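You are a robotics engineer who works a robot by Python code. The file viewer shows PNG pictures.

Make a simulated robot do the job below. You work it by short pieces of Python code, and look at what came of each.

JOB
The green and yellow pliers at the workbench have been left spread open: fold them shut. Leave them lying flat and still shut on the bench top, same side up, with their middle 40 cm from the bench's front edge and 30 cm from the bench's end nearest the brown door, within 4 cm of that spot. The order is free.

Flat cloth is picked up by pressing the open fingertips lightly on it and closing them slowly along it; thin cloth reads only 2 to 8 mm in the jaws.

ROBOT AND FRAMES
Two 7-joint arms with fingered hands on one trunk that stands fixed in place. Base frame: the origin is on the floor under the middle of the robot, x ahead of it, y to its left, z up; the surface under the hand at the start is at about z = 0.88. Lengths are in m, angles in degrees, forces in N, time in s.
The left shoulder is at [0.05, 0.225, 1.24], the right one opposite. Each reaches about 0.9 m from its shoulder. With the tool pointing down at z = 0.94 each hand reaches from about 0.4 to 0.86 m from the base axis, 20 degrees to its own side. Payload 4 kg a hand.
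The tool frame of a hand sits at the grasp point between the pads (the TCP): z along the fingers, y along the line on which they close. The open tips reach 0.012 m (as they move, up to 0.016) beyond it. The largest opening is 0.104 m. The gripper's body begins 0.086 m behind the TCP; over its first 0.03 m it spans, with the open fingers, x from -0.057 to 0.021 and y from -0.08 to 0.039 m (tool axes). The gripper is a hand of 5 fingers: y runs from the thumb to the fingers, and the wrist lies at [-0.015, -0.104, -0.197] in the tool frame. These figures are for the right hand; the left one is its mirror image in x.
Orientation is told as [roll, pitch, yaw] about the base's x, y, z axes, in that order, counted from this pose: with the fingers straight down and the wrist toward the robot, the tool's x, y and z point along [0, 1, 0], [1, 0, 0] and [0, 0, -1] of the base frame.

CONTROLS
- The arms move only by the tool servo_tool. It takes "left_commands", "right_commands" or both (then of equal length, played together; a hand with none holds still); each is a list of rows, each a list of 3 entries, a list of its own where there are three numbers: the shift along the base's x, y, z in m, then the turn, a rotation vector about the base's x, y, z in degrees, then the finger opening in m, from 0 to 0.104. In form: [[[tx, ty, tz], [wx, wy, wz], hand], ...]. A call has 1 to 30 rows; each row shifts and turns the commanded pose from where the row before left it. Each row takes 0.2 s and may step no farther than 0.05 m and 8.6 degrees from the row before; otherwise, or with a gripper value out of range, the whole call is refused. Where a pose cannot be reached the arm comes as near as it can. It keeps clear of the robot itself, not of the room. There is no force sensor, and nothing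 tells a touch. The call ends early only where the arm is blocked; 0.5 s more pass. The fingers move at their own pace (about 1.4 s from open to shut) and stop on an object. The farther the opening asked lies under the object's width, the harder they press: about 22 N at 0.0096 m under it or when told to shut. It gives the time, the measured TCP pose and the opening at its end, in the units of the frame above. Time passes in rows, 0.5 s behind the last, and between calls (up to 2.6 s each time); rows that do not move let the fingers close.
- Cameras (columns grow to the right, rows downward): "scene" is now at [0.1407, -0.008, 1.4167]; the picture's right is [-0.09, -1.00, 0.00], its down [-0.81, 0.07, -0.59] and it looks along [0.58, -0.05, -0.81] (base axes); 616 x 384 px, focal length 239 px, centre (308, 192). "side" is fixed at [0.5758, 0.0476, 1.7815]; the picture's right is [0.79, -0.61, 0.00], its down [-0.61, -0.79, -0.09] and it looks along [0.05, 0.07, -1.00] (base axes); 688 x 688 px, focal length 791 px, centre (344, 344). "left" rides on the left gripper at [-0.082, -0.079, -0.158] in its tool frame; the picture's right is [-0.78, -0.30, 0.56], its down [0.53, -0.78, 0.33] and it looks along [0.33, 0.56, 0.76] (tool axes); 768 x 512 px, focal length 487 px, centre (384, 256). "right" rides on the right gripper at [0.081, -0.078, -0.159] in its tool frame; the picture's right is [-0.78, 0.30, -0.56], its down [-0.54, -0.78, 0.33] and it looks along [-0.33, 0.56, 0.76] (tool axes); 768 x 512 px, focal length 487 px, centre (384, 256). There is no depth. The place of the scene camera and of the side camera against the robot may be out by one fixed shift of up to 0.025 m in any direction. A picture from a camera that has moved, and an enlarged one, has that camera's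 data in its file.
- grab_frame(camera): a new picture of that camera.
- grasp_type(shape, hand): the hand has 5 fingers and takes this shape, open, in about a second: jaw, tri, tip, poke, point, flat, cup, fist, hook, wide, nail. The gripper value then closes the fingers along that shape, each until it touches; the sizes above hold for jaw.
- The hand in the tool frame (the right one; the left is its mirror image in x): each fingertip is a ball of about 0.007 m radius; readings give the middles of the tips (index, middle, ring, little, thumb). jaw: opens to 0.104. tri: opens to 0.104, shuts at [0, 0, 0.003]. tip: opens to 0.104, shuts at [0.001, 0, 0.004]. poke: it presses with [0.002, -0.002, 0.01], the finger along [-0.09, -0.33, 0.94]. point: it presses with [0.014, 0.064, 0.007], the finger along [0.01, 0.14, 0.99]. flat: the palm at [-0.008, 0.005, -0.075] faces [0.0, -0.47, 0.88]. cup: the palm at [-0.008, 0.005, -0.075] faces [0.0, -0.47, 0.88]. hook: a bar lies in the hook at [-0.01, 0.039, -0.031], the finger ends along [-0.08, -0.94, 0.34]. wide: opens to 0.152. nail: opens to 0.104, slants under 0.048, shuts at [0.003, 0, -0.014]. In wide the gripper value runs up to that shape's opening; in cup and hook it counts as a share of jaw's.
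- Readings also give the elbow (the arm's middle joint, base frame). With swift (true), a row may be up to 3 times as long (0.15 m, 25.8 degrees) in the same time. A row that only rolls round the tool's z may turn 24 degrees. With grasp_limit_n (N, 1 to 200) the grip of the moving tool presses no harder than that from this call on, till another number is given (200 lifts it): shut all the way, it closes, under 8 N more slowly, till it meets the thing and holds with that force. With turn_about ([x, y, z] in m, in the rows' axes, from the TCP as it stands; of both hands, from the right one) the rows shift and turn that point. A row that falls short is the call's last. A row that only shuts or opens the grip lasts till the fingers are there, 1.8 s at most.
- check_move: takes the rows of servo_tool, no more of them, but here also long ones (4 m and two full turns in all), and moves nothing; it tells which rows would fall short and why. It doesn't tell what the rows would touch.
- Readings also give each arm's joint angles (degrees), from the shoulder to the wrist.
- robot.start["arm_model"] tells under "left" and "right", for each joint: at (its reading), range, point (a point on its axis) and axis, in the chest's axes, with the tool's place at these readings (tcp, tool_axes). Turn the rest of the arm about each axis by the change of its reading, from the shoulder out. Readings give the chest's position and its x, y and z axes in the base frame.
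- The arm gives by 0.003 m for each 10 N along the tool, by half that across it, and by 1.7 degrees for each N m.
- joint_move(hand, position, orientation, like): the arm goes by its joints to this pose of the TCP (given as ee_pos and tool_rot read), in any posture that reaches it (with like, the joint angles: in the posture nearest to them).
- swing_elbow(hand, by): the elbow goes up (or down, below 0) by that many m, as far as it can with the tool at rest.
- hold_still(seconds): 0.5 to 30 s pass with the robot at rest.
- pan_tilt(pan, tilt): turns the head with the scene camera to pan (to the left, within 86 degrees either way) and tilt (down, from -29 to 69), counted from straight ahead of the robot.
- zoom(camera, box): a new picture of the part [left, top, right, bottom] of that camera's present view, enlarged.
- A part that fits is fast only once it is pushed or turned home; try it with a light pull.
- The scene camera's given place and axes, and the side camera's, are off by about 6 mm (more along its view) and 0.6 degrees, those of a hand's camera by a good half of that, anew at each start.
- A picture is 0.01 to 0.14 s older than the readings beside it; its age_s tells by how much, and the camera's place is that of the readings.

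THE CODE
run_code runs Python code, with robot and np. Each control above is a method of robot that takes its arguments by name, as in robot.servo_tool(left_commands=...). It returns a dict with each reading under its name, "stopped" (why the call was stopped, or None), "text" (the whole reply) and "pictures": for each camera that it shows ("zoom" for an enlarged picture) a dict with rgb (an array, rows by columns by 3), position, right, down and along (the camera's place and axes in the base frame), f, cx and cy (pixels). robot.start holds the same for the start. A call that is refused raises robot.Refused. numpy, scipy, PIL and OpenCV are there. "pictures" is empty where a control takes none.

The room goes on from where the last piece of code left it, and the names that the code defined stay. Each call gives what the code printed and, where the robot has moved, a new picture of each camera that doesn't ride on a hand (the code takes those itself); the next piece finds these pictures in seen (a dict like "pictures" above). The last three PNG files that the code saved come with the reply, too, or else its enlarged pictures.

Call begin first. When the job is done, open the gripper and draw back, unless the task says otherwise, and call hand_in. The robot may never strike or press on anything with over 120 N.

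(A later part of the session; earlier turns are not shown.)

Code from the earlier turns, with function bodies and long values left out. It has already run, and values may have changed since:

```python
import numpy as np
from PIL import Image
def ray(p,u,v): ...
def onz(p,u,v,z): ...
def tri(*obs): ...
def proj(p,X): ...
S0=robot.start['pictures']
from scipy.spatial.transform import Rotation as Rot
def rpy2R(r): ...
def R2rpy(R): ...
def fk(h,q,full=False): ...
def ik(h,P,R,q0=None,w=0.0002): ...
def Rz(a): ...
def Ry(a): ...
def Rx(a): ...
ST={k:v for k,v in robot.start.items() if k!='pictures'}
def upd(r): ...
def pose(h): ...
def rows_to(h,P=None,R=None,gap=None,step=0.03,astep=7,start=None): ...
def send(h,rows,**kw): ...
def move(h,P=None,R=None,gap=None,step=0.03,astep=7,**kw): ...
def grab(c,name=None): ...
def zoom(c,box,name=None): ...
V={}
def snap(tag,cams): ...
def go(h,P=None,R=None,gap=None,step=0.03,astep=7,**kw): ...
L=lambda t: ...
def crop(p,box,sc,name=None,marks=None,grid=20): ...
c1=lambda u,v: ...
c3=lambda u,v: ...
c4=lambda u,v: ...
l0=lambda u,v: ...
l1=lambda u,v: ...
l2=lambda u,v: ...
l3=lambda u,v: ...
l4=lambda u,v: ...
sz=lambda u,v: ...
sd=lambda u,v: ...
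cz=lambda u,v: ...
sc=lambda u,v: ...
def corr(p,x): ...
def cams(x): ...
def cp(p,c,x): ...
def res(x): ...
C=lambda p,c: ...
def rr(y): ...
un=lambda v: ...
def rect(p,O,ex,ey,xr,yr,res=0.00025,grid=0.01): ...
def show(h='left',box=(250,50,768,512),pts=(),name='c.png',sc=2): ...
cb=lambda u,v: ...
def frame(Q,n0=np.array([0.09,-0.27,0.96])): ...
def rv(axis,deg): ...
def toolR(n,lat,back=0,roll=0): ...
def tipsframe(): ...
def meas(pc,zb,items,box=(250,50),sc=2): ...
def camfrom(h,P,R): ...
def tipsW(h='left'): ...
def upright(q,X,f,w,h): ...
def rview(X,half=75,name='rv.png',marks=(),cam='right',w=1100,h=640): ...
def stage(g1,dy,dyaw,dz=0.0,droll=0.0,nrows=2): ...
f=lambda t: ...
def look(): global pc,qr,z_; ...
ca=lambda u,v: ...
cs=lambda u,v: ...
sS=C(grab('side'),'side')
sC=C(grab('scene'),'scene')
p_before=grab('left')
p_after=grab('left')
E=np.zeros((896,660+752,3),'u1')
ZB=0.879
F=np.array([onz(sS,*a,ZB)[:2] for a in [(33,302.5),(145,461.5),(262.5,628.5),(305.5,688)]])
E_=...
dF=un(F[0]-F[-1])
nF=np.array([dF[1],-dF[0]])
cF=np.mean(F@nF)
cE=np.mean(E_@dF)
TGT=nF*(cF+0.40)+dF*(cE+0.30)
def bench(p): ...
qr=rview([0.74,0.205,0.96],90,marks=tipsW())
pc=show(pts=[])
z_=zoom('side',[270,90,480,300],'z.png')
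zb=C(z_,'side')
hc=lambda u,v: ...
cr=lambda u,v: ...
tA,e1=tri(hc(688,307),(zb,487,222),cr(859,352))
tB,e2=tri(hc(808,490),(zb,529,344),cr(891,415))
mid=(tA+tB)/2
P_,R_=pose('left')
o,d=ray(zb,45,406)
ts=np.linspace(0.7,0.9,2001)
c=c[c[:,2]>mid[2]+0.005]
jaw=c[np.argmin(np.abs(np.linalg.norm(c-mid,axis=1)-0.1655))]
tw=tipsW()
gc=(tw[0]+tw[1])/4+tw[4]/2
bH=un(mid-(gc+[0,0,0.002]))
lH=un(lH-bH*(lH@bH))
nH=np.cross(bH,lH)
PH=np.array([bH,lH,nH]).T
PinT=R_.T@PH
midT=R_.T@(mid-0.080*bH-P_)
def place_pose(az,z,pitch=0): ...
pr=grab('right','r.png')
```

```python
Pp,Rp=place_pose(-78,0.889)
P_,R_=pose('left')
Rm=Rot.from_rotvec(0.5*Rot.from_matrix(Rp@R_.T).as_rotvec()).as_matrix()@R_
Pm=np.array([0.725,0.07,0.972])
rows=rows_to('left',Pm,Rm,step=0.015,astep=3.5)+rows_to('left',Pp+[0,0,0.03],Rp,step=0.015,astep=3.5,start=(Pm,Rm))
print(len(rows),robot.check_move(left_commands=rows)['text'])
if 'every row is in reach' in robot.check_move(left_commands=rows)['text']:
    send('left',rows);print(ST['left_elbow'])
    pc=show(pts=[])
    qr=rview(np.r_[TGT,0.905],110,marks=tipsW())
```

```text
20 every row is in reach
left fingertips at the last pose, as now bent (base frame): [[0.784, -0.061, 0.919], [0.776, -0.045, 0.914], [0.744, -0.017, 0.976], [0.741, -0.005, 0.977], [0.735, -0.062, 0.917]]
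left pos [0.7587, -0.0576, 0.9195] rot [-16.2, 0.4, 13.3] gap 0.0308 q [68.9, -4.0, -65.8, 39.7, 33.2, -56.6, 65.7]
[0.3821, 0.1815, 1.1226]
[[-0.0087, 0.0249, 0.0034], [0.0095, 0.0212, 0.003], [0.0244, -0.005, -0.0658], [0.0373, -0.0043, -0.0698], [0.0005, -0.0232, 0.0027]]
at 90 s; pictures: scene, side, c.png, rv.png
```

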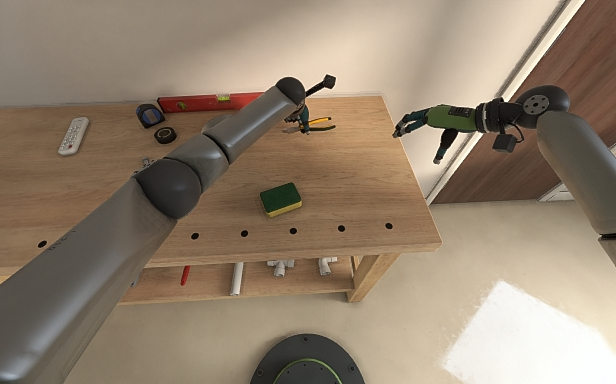

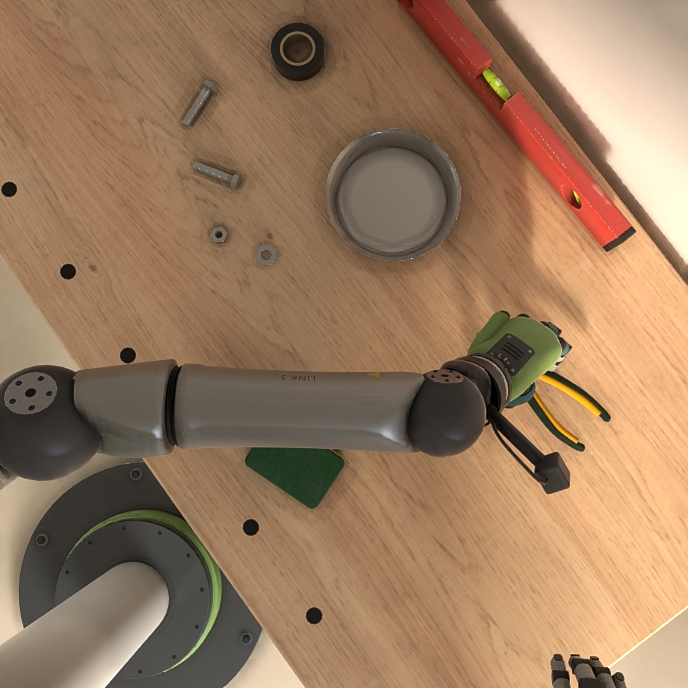

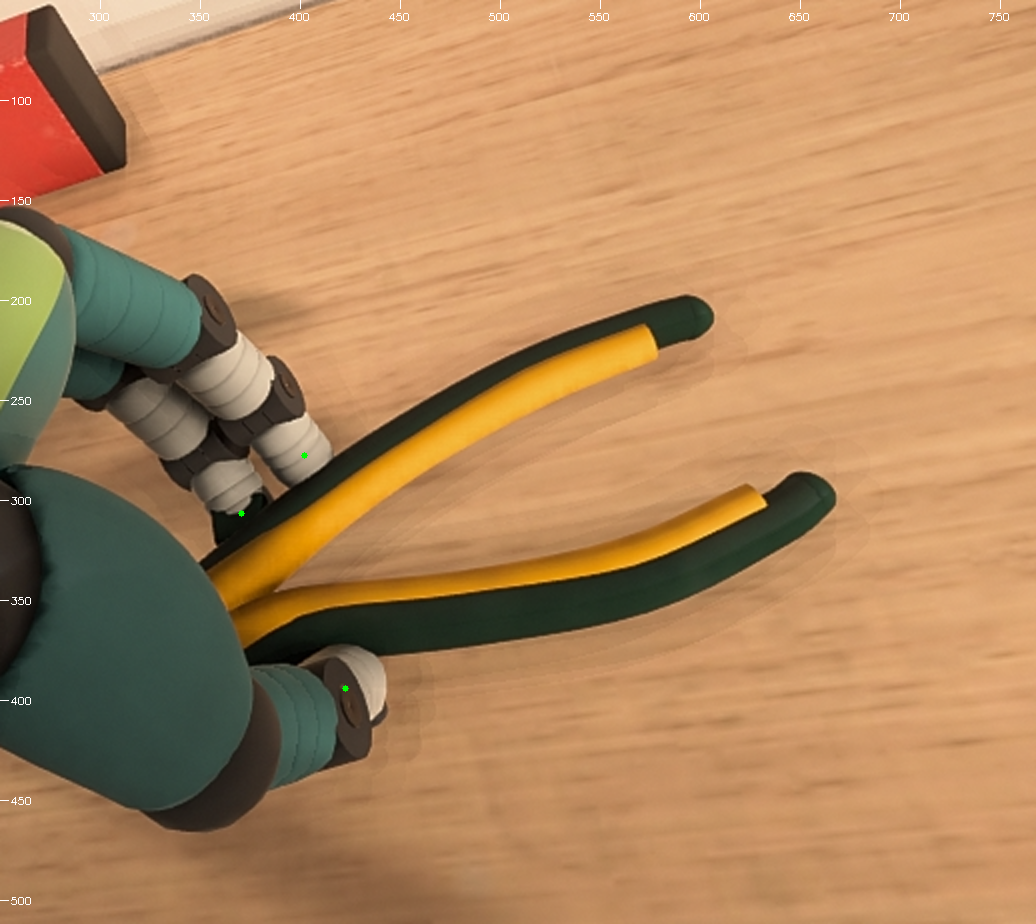

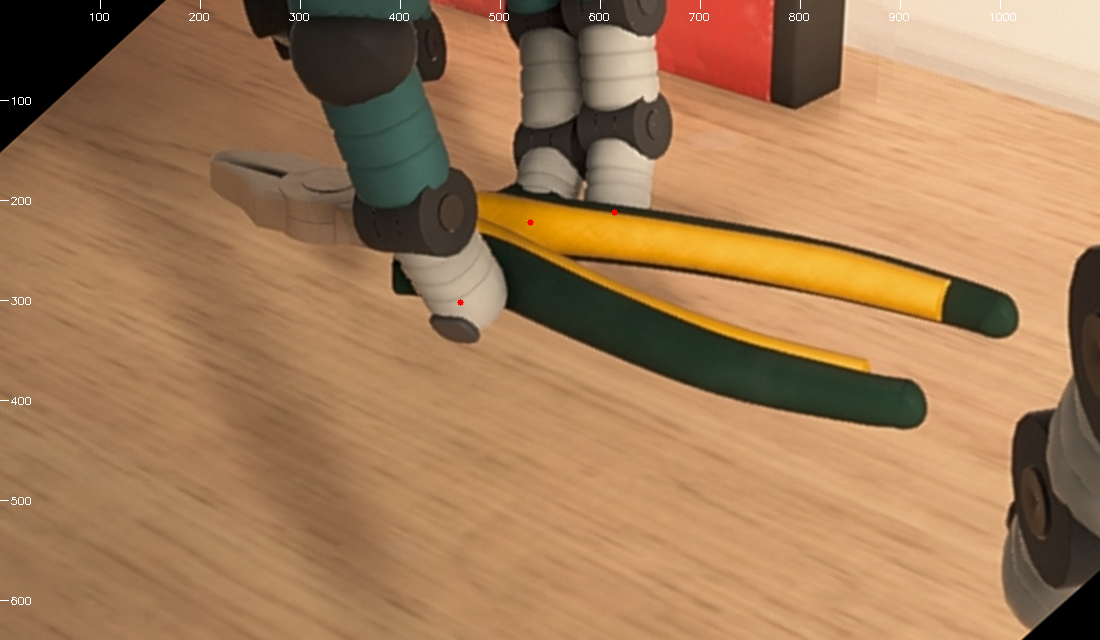

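```python
z_=zoom('side',[470,310,650,490],'z.png');zb=C(z_,'side')
hc=lambda u,v:(pc,250+u/2,50+v/2);cr=lambda u,v:(qr,u,v+5)
tA,e1=tri(hc(692,317),cr(995,315));tB,e2=tri(hc(808,498),cr(903,403))
print(tA,e1,tB,e2,np.linalg.norm(tA-tB),proj(zb,tA),proj(zb,tB))
mid=(tA+tB)/2
tw=tipsW();print(tw)
o,d=ray(qr,326,180+5);ts=np.linspace(0.35,0.6,2501);c=o+ts[:,None]*d
gc=(tw[0]+tw[1])/4+tw[4]/2;ax=un((mid-gc)*[1,1,0]);lt=np.cross([0,0,1],ax)
pv=c[np.argmin(np.abs((c-gc)@lt))];print('pivot top',pv,np.linalg.norm(pv-mid))
zc2=zoom('scene',[275,100,350,145],'zc.png')
```

```text
[ 0.7985 -0.1431  0.9155] [0.0008853105824935335, 0.0008853105824935912] [ 0.7563 -0.1503  0.9166] [0.0010130743552441155, 0.0010130743552440326] 0.04281123530050533 [534.8807 418.1117] [437.0857 530.5938]
[array([ 0.7851, -0.0609,  0.9185]), array([ 0.7774, -0.0447,  0.9138]), array([ 0.7446, -0.018 ,  0.9759]), array([ 0.7422, -0.0047,  0.9762]), array([ 0.7362, -0.0632,  0.9169])]
pivot top [ 0.7493 -0.0132  0.9226] 0.13657448935334895
at 90 s; pictures: z.png, zc.png
```

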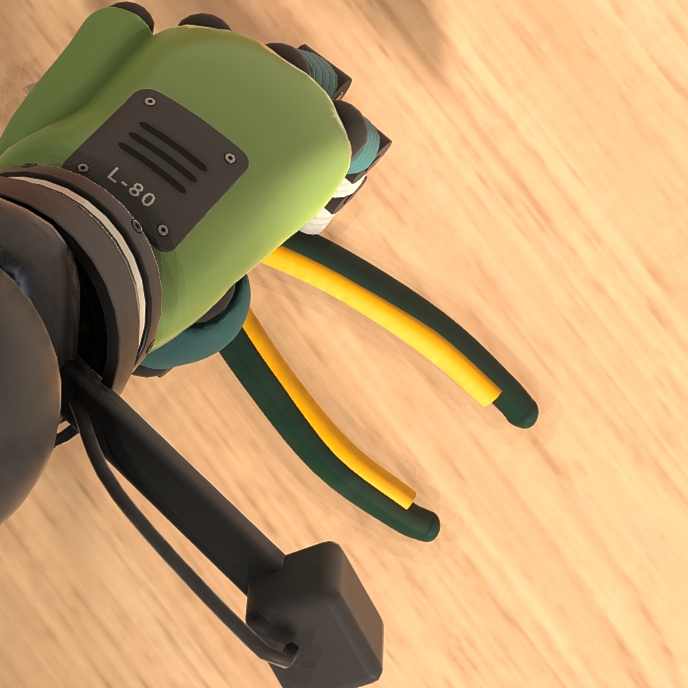

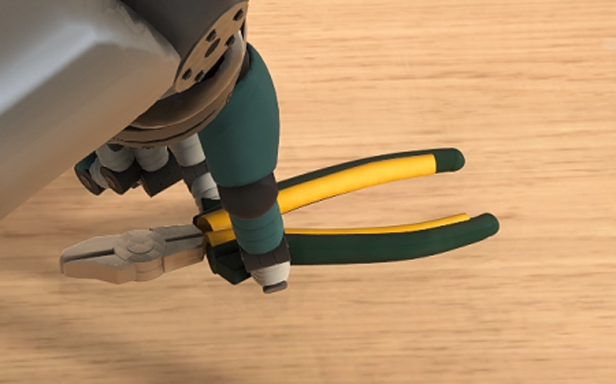

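```python
send('left',[[[0,0,-0.005],[0,0,0],0.0]]*4+[[[0,0,-0.0025],[0,0,0],0.0]]*2)
print(tipsW())
send('left',[[[0,0,-0.0012],[0,0,0],0.0]]*3)
print(tipsW())
qr=rview(np.r_[TGT,0.89],110,marks=tipsW())
zc2=zoom('scene',[275,105,350,150],'zc.png')
pc=show(pts=[])
```

```text
left pos [0.7591, -0.0572, 0.8952] rot [-16.2, 0.4, 13.3] gap 0.0308 q [71.3, -3.7, -78.8, 37.0, 42.2, -50.9, 70.3]
[array([ 0.7855, -0.0605,  0.8942]), array([ 0.7778, -0.0443,  0.8895]), array([ 0.745 , -0.0176,  0.9516]), array([ 0.7426, -0.0043,  0.9519]), array([ 0.7366, -0.0628,  0.8926])]
left pos [0.7578, -0.0576, 0.8941] rot [-16.2, 0.3, 13.3] gap 0.031 q [72.3, -3.6, -82.3, 36.9, 44.7, -49.9, 71.5]
[array([ 0.7842, -0.0609,  0.8931]), array([ 0.7765, -0.0447,  0.8885]), array([ 0.7436, -0.018 ,  0.9505]), array([ 0.7412, -0.0047,  0.9507]), array([ 0.7353, -0.0632,  0.8915])]
[[-0.0087, 0.0249, 0.0034], [0.0095, 0.0212, 0.003], [0.0244, -0.005, -0.0658], [0.0373, -0.0043, -0.0698], [0.0005, -0.0232, 0.0027]]
at 92 s; pictures: scene, side, rv.png, zc.png, c.png
```

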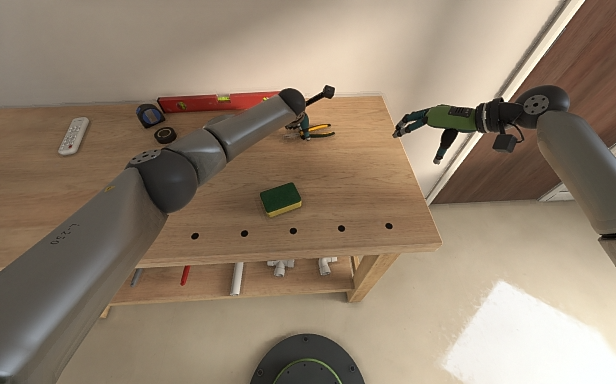

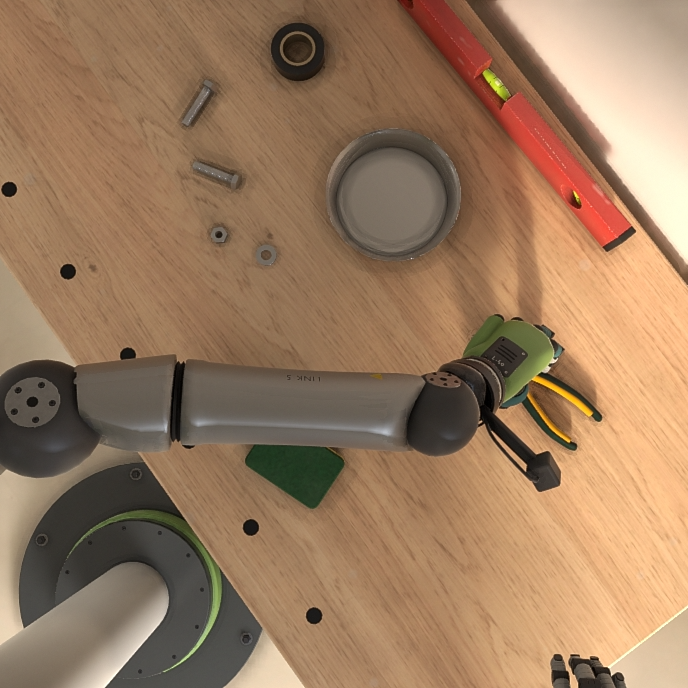

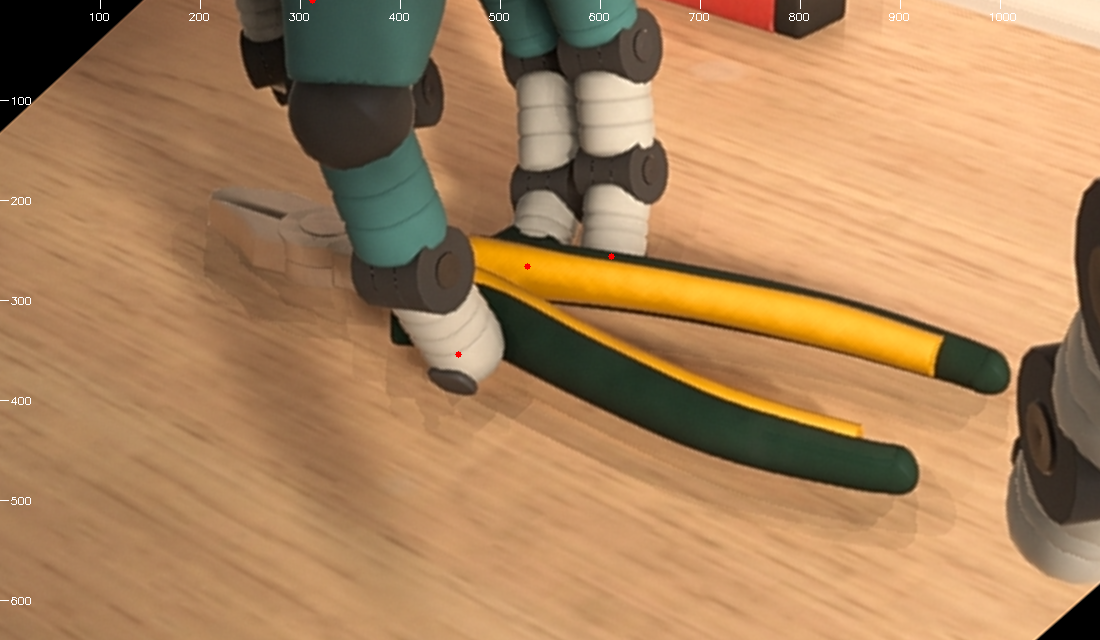

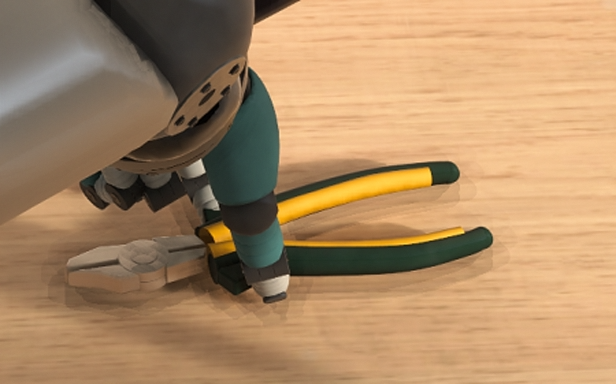

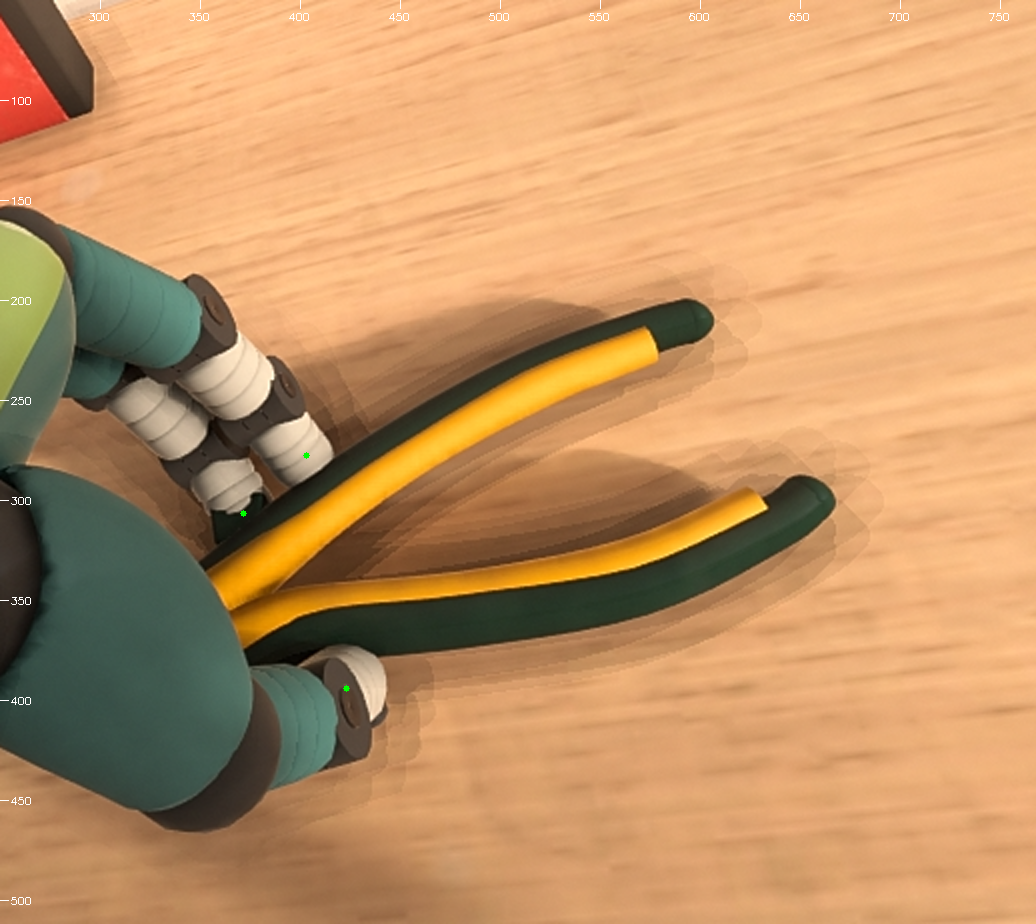

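```python
send('left',[[[0,0,-0.00125],[0,0,0],0.0]]*2)
print(tipsW())
qr=rview(np.r_[TGT,0.89],110,marks=tipsW())
pc=show(pts=[])
```

```text
left pos [0.7591, -0.0579, 0.8937] rot [-16.3, 0.0, 13.4] gap 0.0313 q [72.2, -3.6, -82.2, 36.8, 44.6, -49.7, 71.5]
[array([ 0.7855, -0.0612,  0.8929]), array([ 0.7766, -0.0458,  0.8885]), array([ 0.7445, -0.0183,  0.95  ]), array([ 0.7421, -0.005 ,  0.9502]), array([ 0.7366, -0.0635,  0.891 ])]
[[-0.0087, 0.0249, 0.0034], [0.0089, 0.0198, 0.0028], [0.0244, -0.005, -0.0658], [0.0373, -0.0043, -0.0698], [0.0005, -0.0232, 0.0027]]
at 93 s; pictures: scene, side, rv.png, c.png
```

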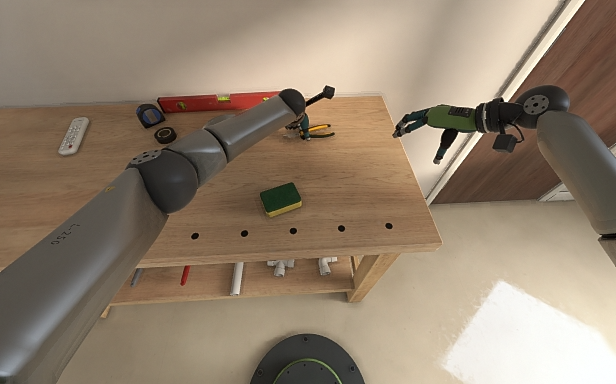

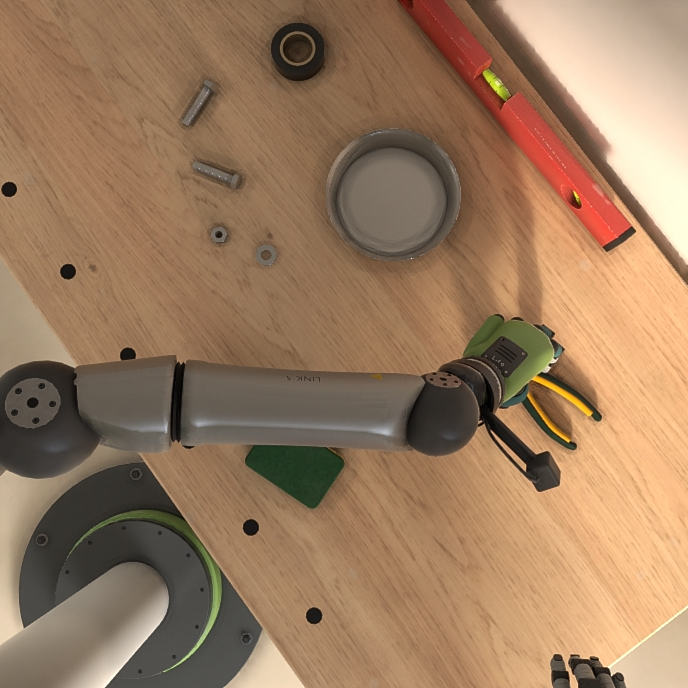

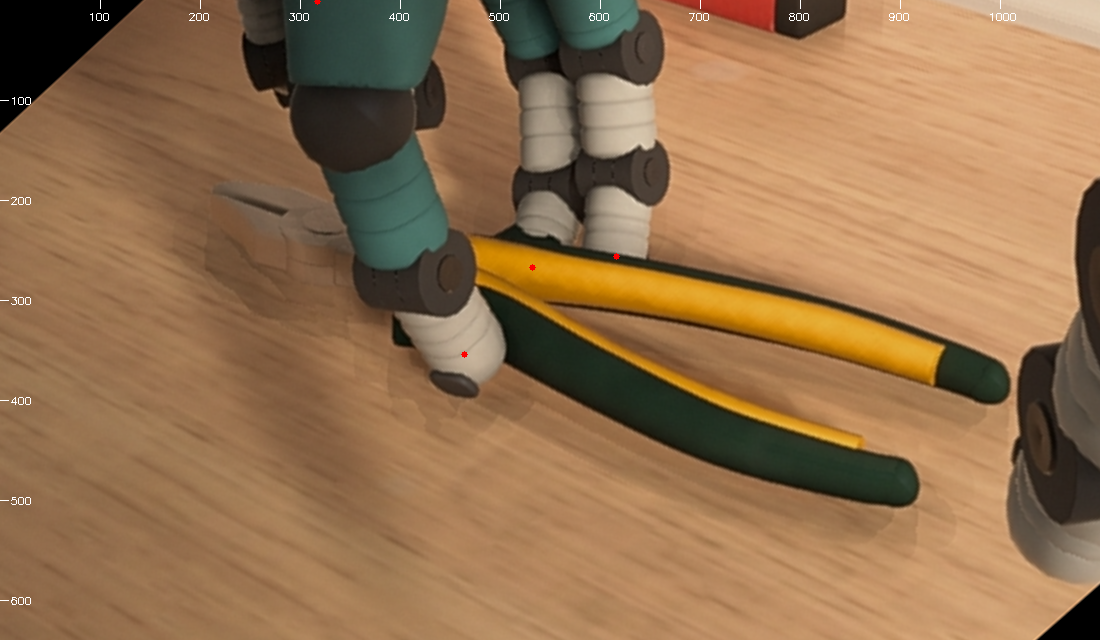

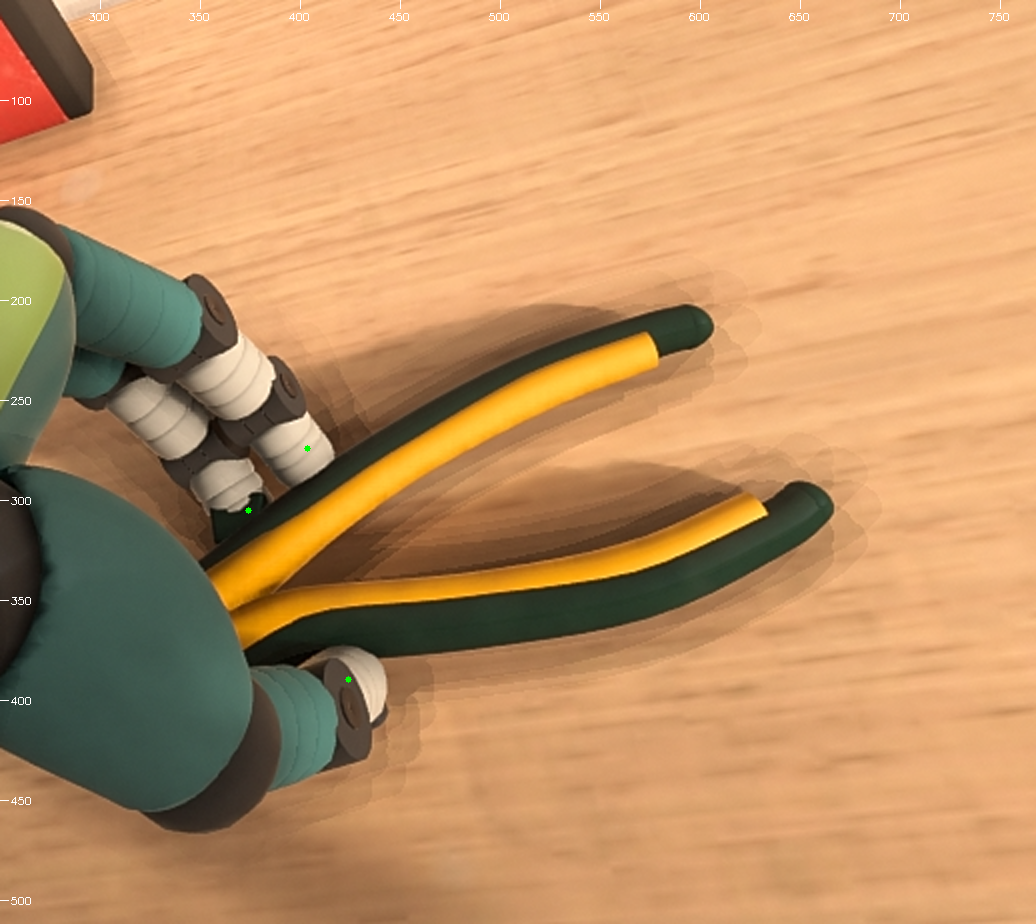

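```python
send('left',[[[0,0,0.0025],[0,0,0],0.0]]*2)
send('left',[[[0,0,0],[0,0,0],0.0]]*2,grasp_limit_n=6)
send('left',[[[0,0,0],[0,0,0],0.0]]*2,grasp_limit_n=2)
qr=rview(np.r_[TGT,0.89],110,marks=tipsW(),name='rv0.png')
send('left',[[[0,0,0],[0,0,0],0.036],[[0,0,0.001],[0,0,0],0.044],[[0,0,0.001],[0,0,0],0.054],[[0,0,0.001],[0,0,0],0.064]])
qr=rview(np.r_[TGT,0.89],110,marks=tipsW())
pc=show(pts=[])
```

```text
left pos [0.7569, -0.0569, 0.8937] rot [-16.0, 0.3, 13.3] gap 0.0305 q [72.3, -3.4, -82.1, 37.5, 44.5, -50.3, 71.7]
left pos [0.757, -0.0572, 0.8942] rot [-16.1, 0.3, 13.3] gap 0.0308 q [72.3, -3.4, -82.1, 37.5, 44.6, -50.3, 71.6]
left pos [0.7569, -0.0569, 0.8942] rot [-16.1, 0.3, 13.3] gap 0.0325 q [72.3, -3.3, -82.1, 37.5, 44.6, -50.3, 71.7]
left pos [0.7577, -0.0572, 0.8972] rot [-16.2, 0.4, 13.4] gap 0.0671 q [72.4, -3.2, -81.9, 37.5, 44.7, -50.4, 71.4]
[[-0.0088, 0.0391, 0.0046], [0.009, 0.0433, 0.0041], [0.0248, -0.0056, -0.0578], [0.0373, -0.007, -0.0634], [0.0008, -0.0396, 0.0028]]
at 97 s; pictures: scene, side, rv0.png, rv.png, c.png
```

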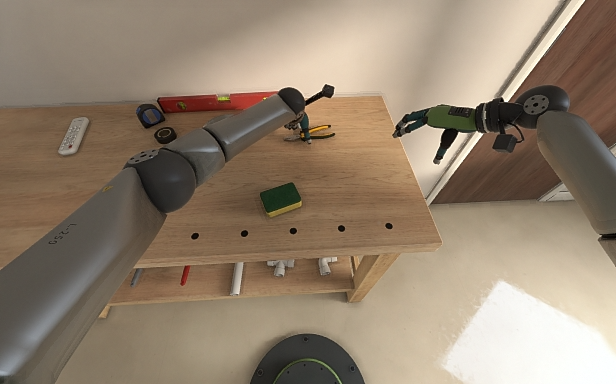

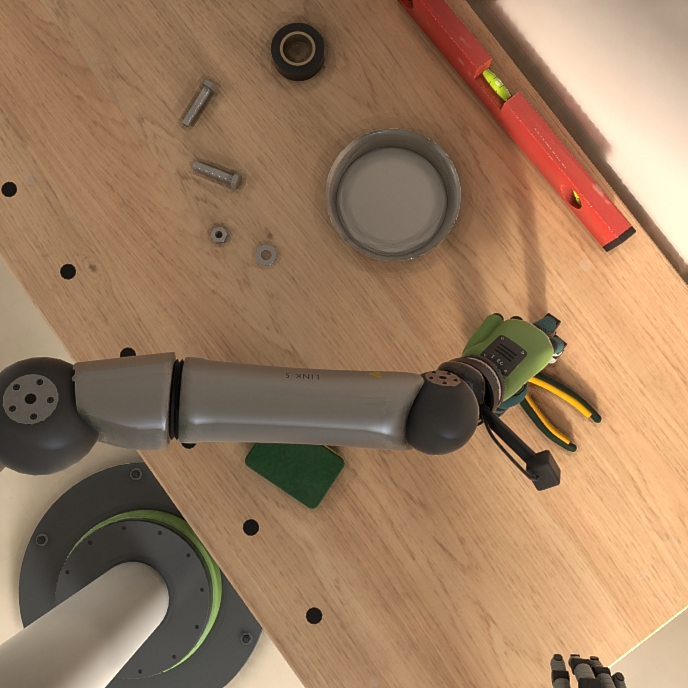

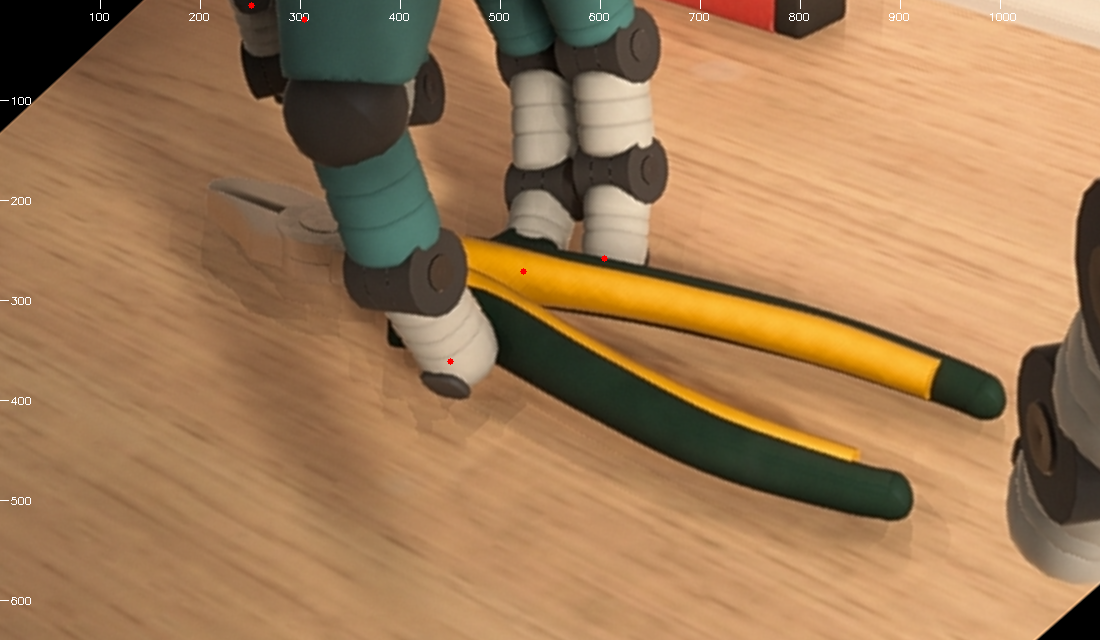

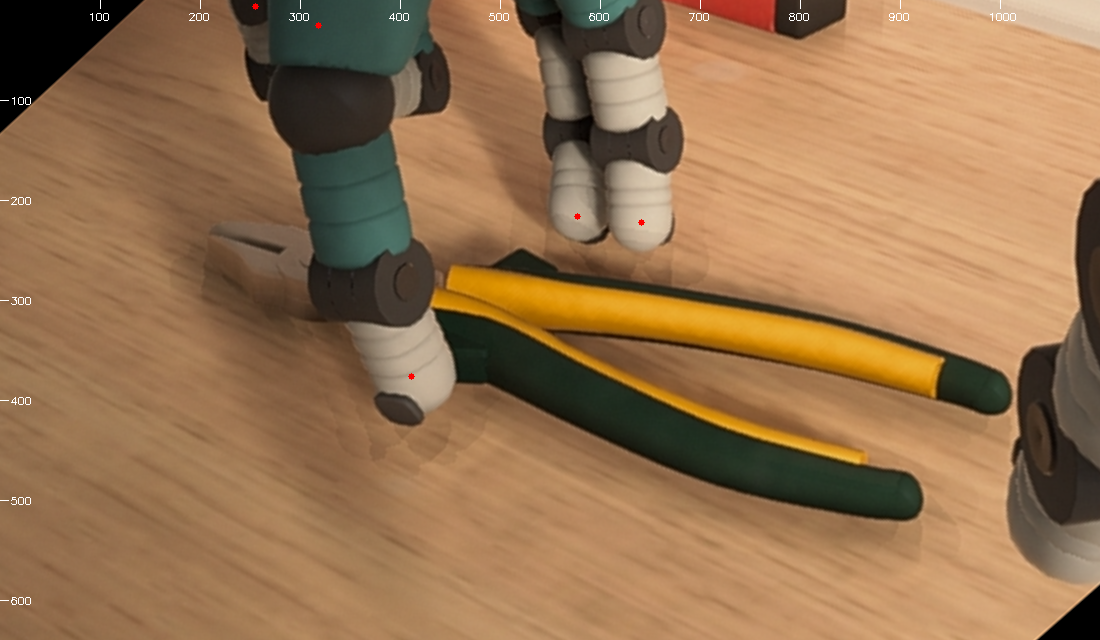

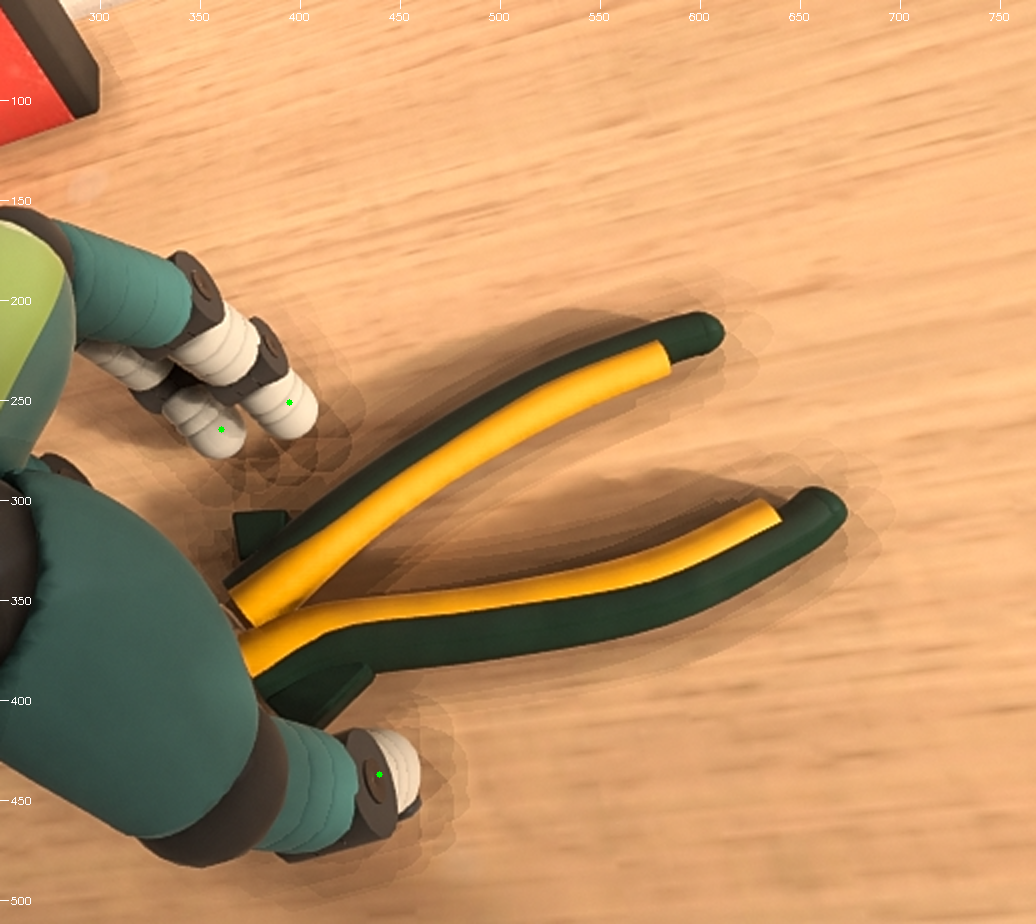

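```python
P_,R_=pose('left')
go('left',P_+[-0.004,0,0.07],R_,step=0.015,grasp_limit_n=200)
go('left',[0.60,0.15,1.06],rpy2R([0,0,10]),gap=0.10)
go('left',[0.52,0.36,1.08],rpy2R([0,0,10]))
upd(robot.hold_still(seconds=2))
zS=C(zoom('side',[455,290,635,470],'z.png'),'side')
a1=rect(zS,np.r_[TGT,0.887],np.r_[-dF,0],np.r_[nF,0],(-0.11,0.11),(-0.07,0.07),res=0.0002)
Image.fromarray(a1).save('rect.png')
qr=rview(np.r_[TGT,0.887],110)
```

```text
left pos [0.7543, -0.0567, 0.9684] rot [-16.2, 0.4, 13.4] gap 0.0666 q [78.1, 0.5, -81.4, 46.7, 47.7, -58.2, 73.0]
left pos [0.6002, 0.1495, 1.0612] rot [0.0, 0.2, 9.6] gap 0.0976 q [86.8, 39.6, -82.8, 103.5, 53.6, -84.6, 73.3]
left pos [0.5209, 0.3595, 1.0784] rot [-0.1, 0.1, 10.1] gap 0.0976 q [85.9, 75.5, -78.8, 117.0, 63.1, -74.0, 54.1]
at 105 s; pictures: scene, side, z.png, rect.png, rv.png
```

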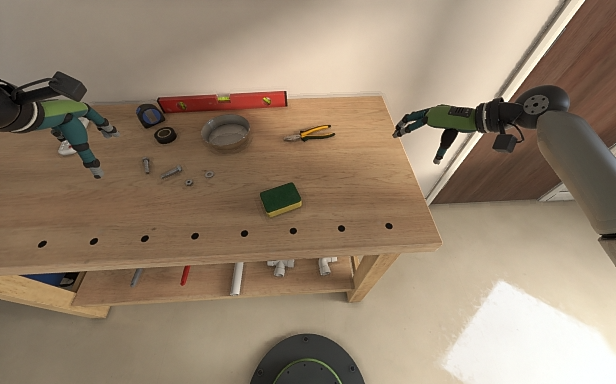

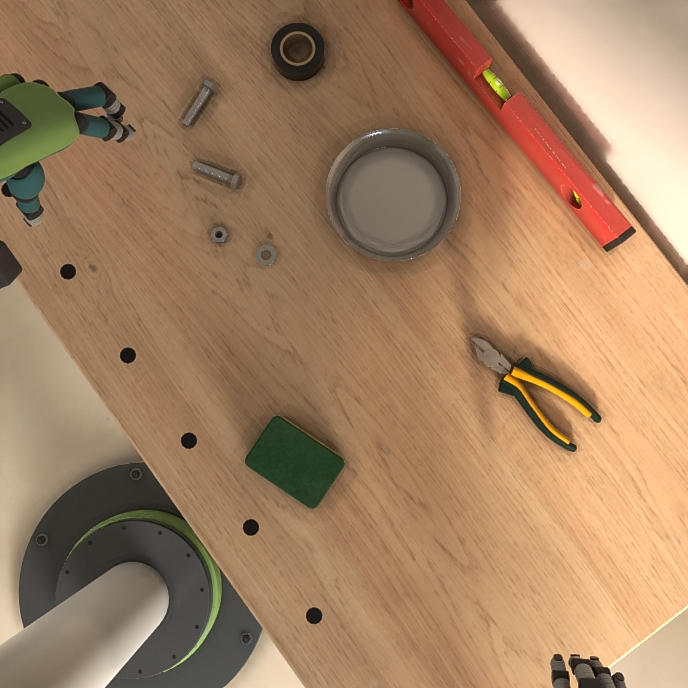

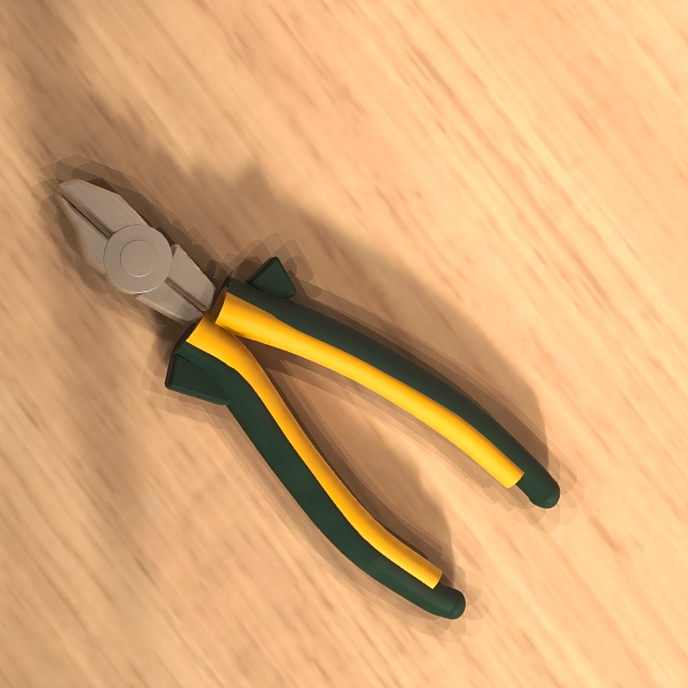

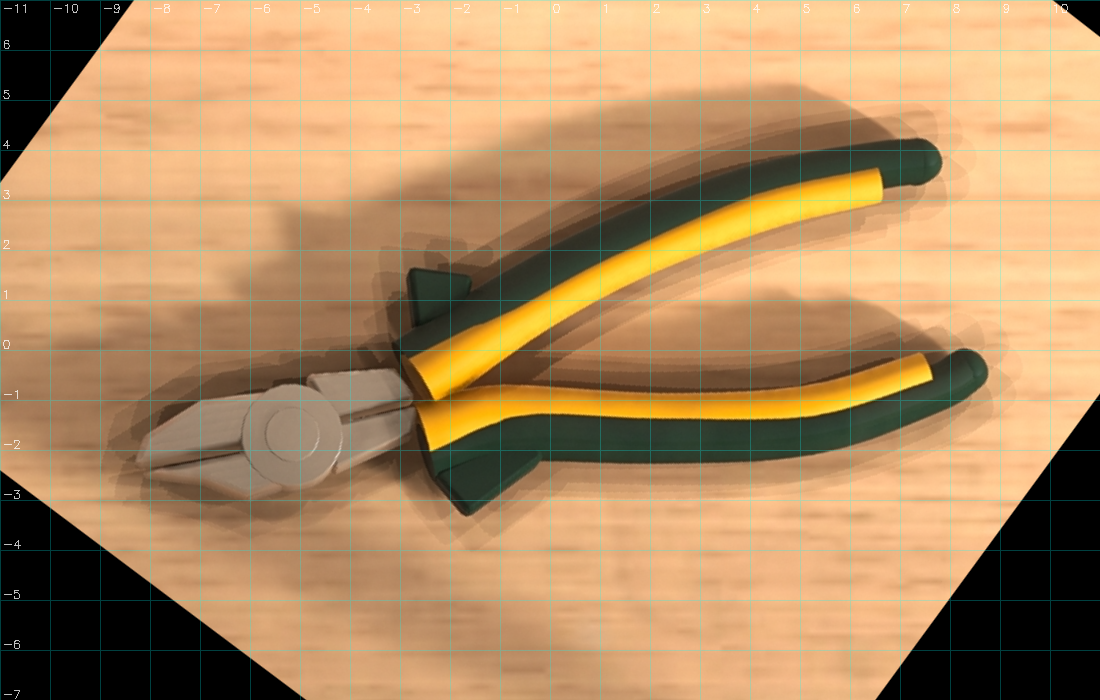

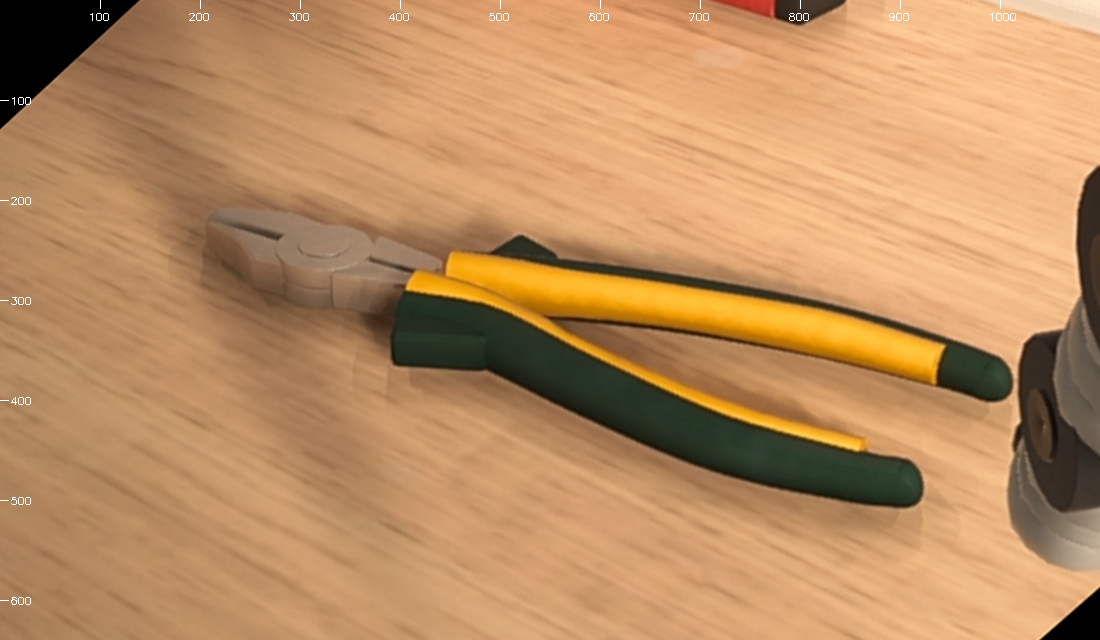

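```python
go('right',[0.52,-0.38,1.12],rpy2R([0,0,10]))
r=upd(robot.pan_tilt(pan=60,tilt=25));a=grab('scene')['rgb']
r=upd(robot.pan_tilt(pan=-50,tilt=25));b_=grab('scene')['rgb']
Image.fromarray(np.hstack([a,b_])).save('room.png')
r=upd(robot.pan_tilt(pan=-5,tilt=54))
zS=C(zoom('side',[455,290,635,470]),'side')
pts={k:onz(zS,*v,0.887) for k,v in {'jaw':(58,188),'A':(545,493),'B':(450,603)}.items()}
tail=(pts['A']+pts['B'])/2;tail=tail+0.005*un(tail-pts['jaw'])
print('middle: from front edge, from door end',bench((pts['jaw']+tail)/2),'handle ends apart',np.linalg.norm(pts['A']-pts['B']))
Image.fromarray(np.hstack([S0['side']['rgb'],grab('side')['rgb']])).save('cmp.png')
```

```text
right pos [0.5178, -0.38, 1.1199] rot [0.1, 0.0, 9.7] gap 0.1038 q [45.6, 67.6, -21.4, 110.6, 70.6, -84.8, 19.0]
middle: from front edge, from door end [0.3973 0.2997] handle ends apart 0.042902574185754626
at 112 s; pictures: scene, side, room.png, cmp.png
```

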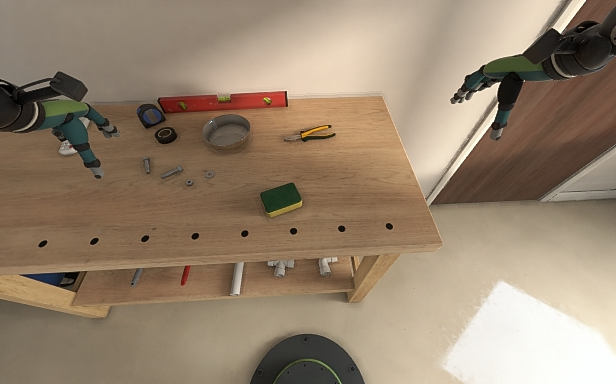

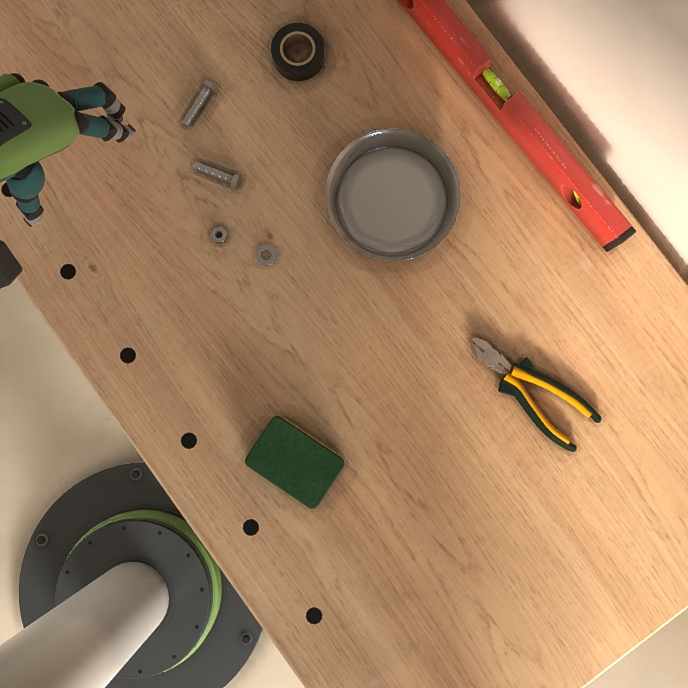

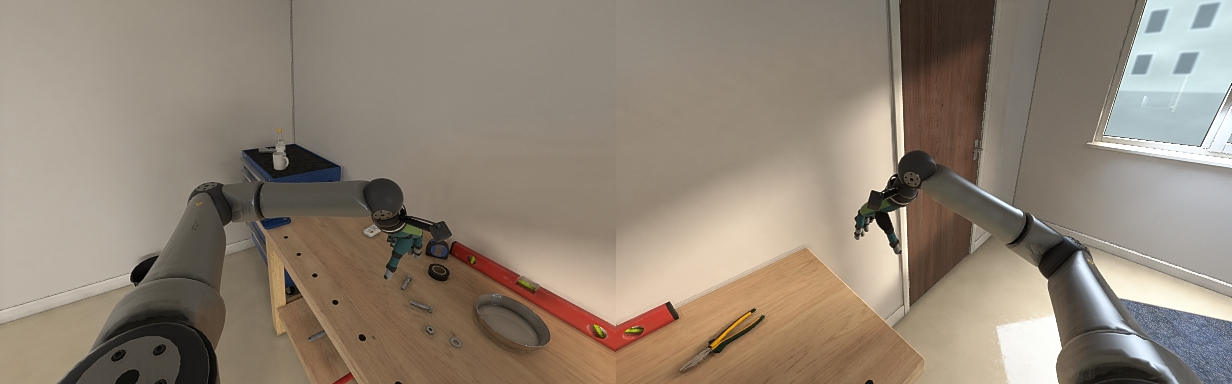

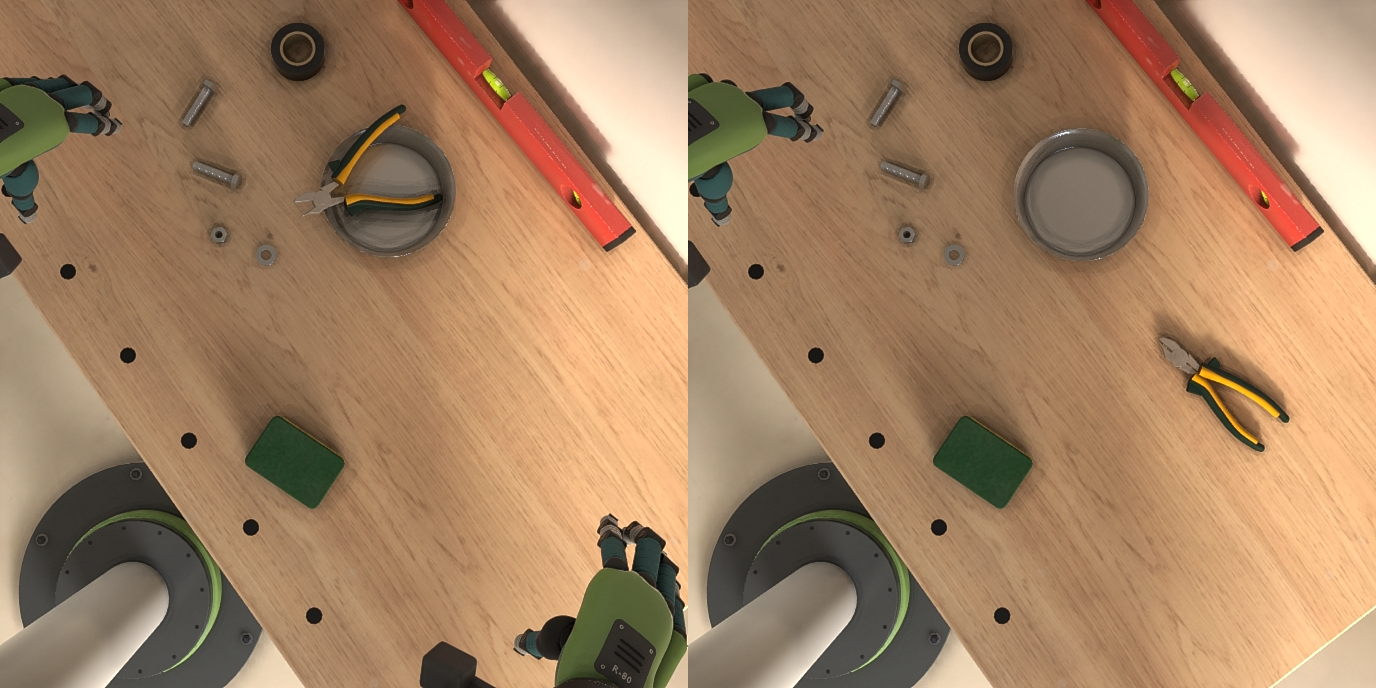

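Request:
hand_in()

```text
Handed in.
```

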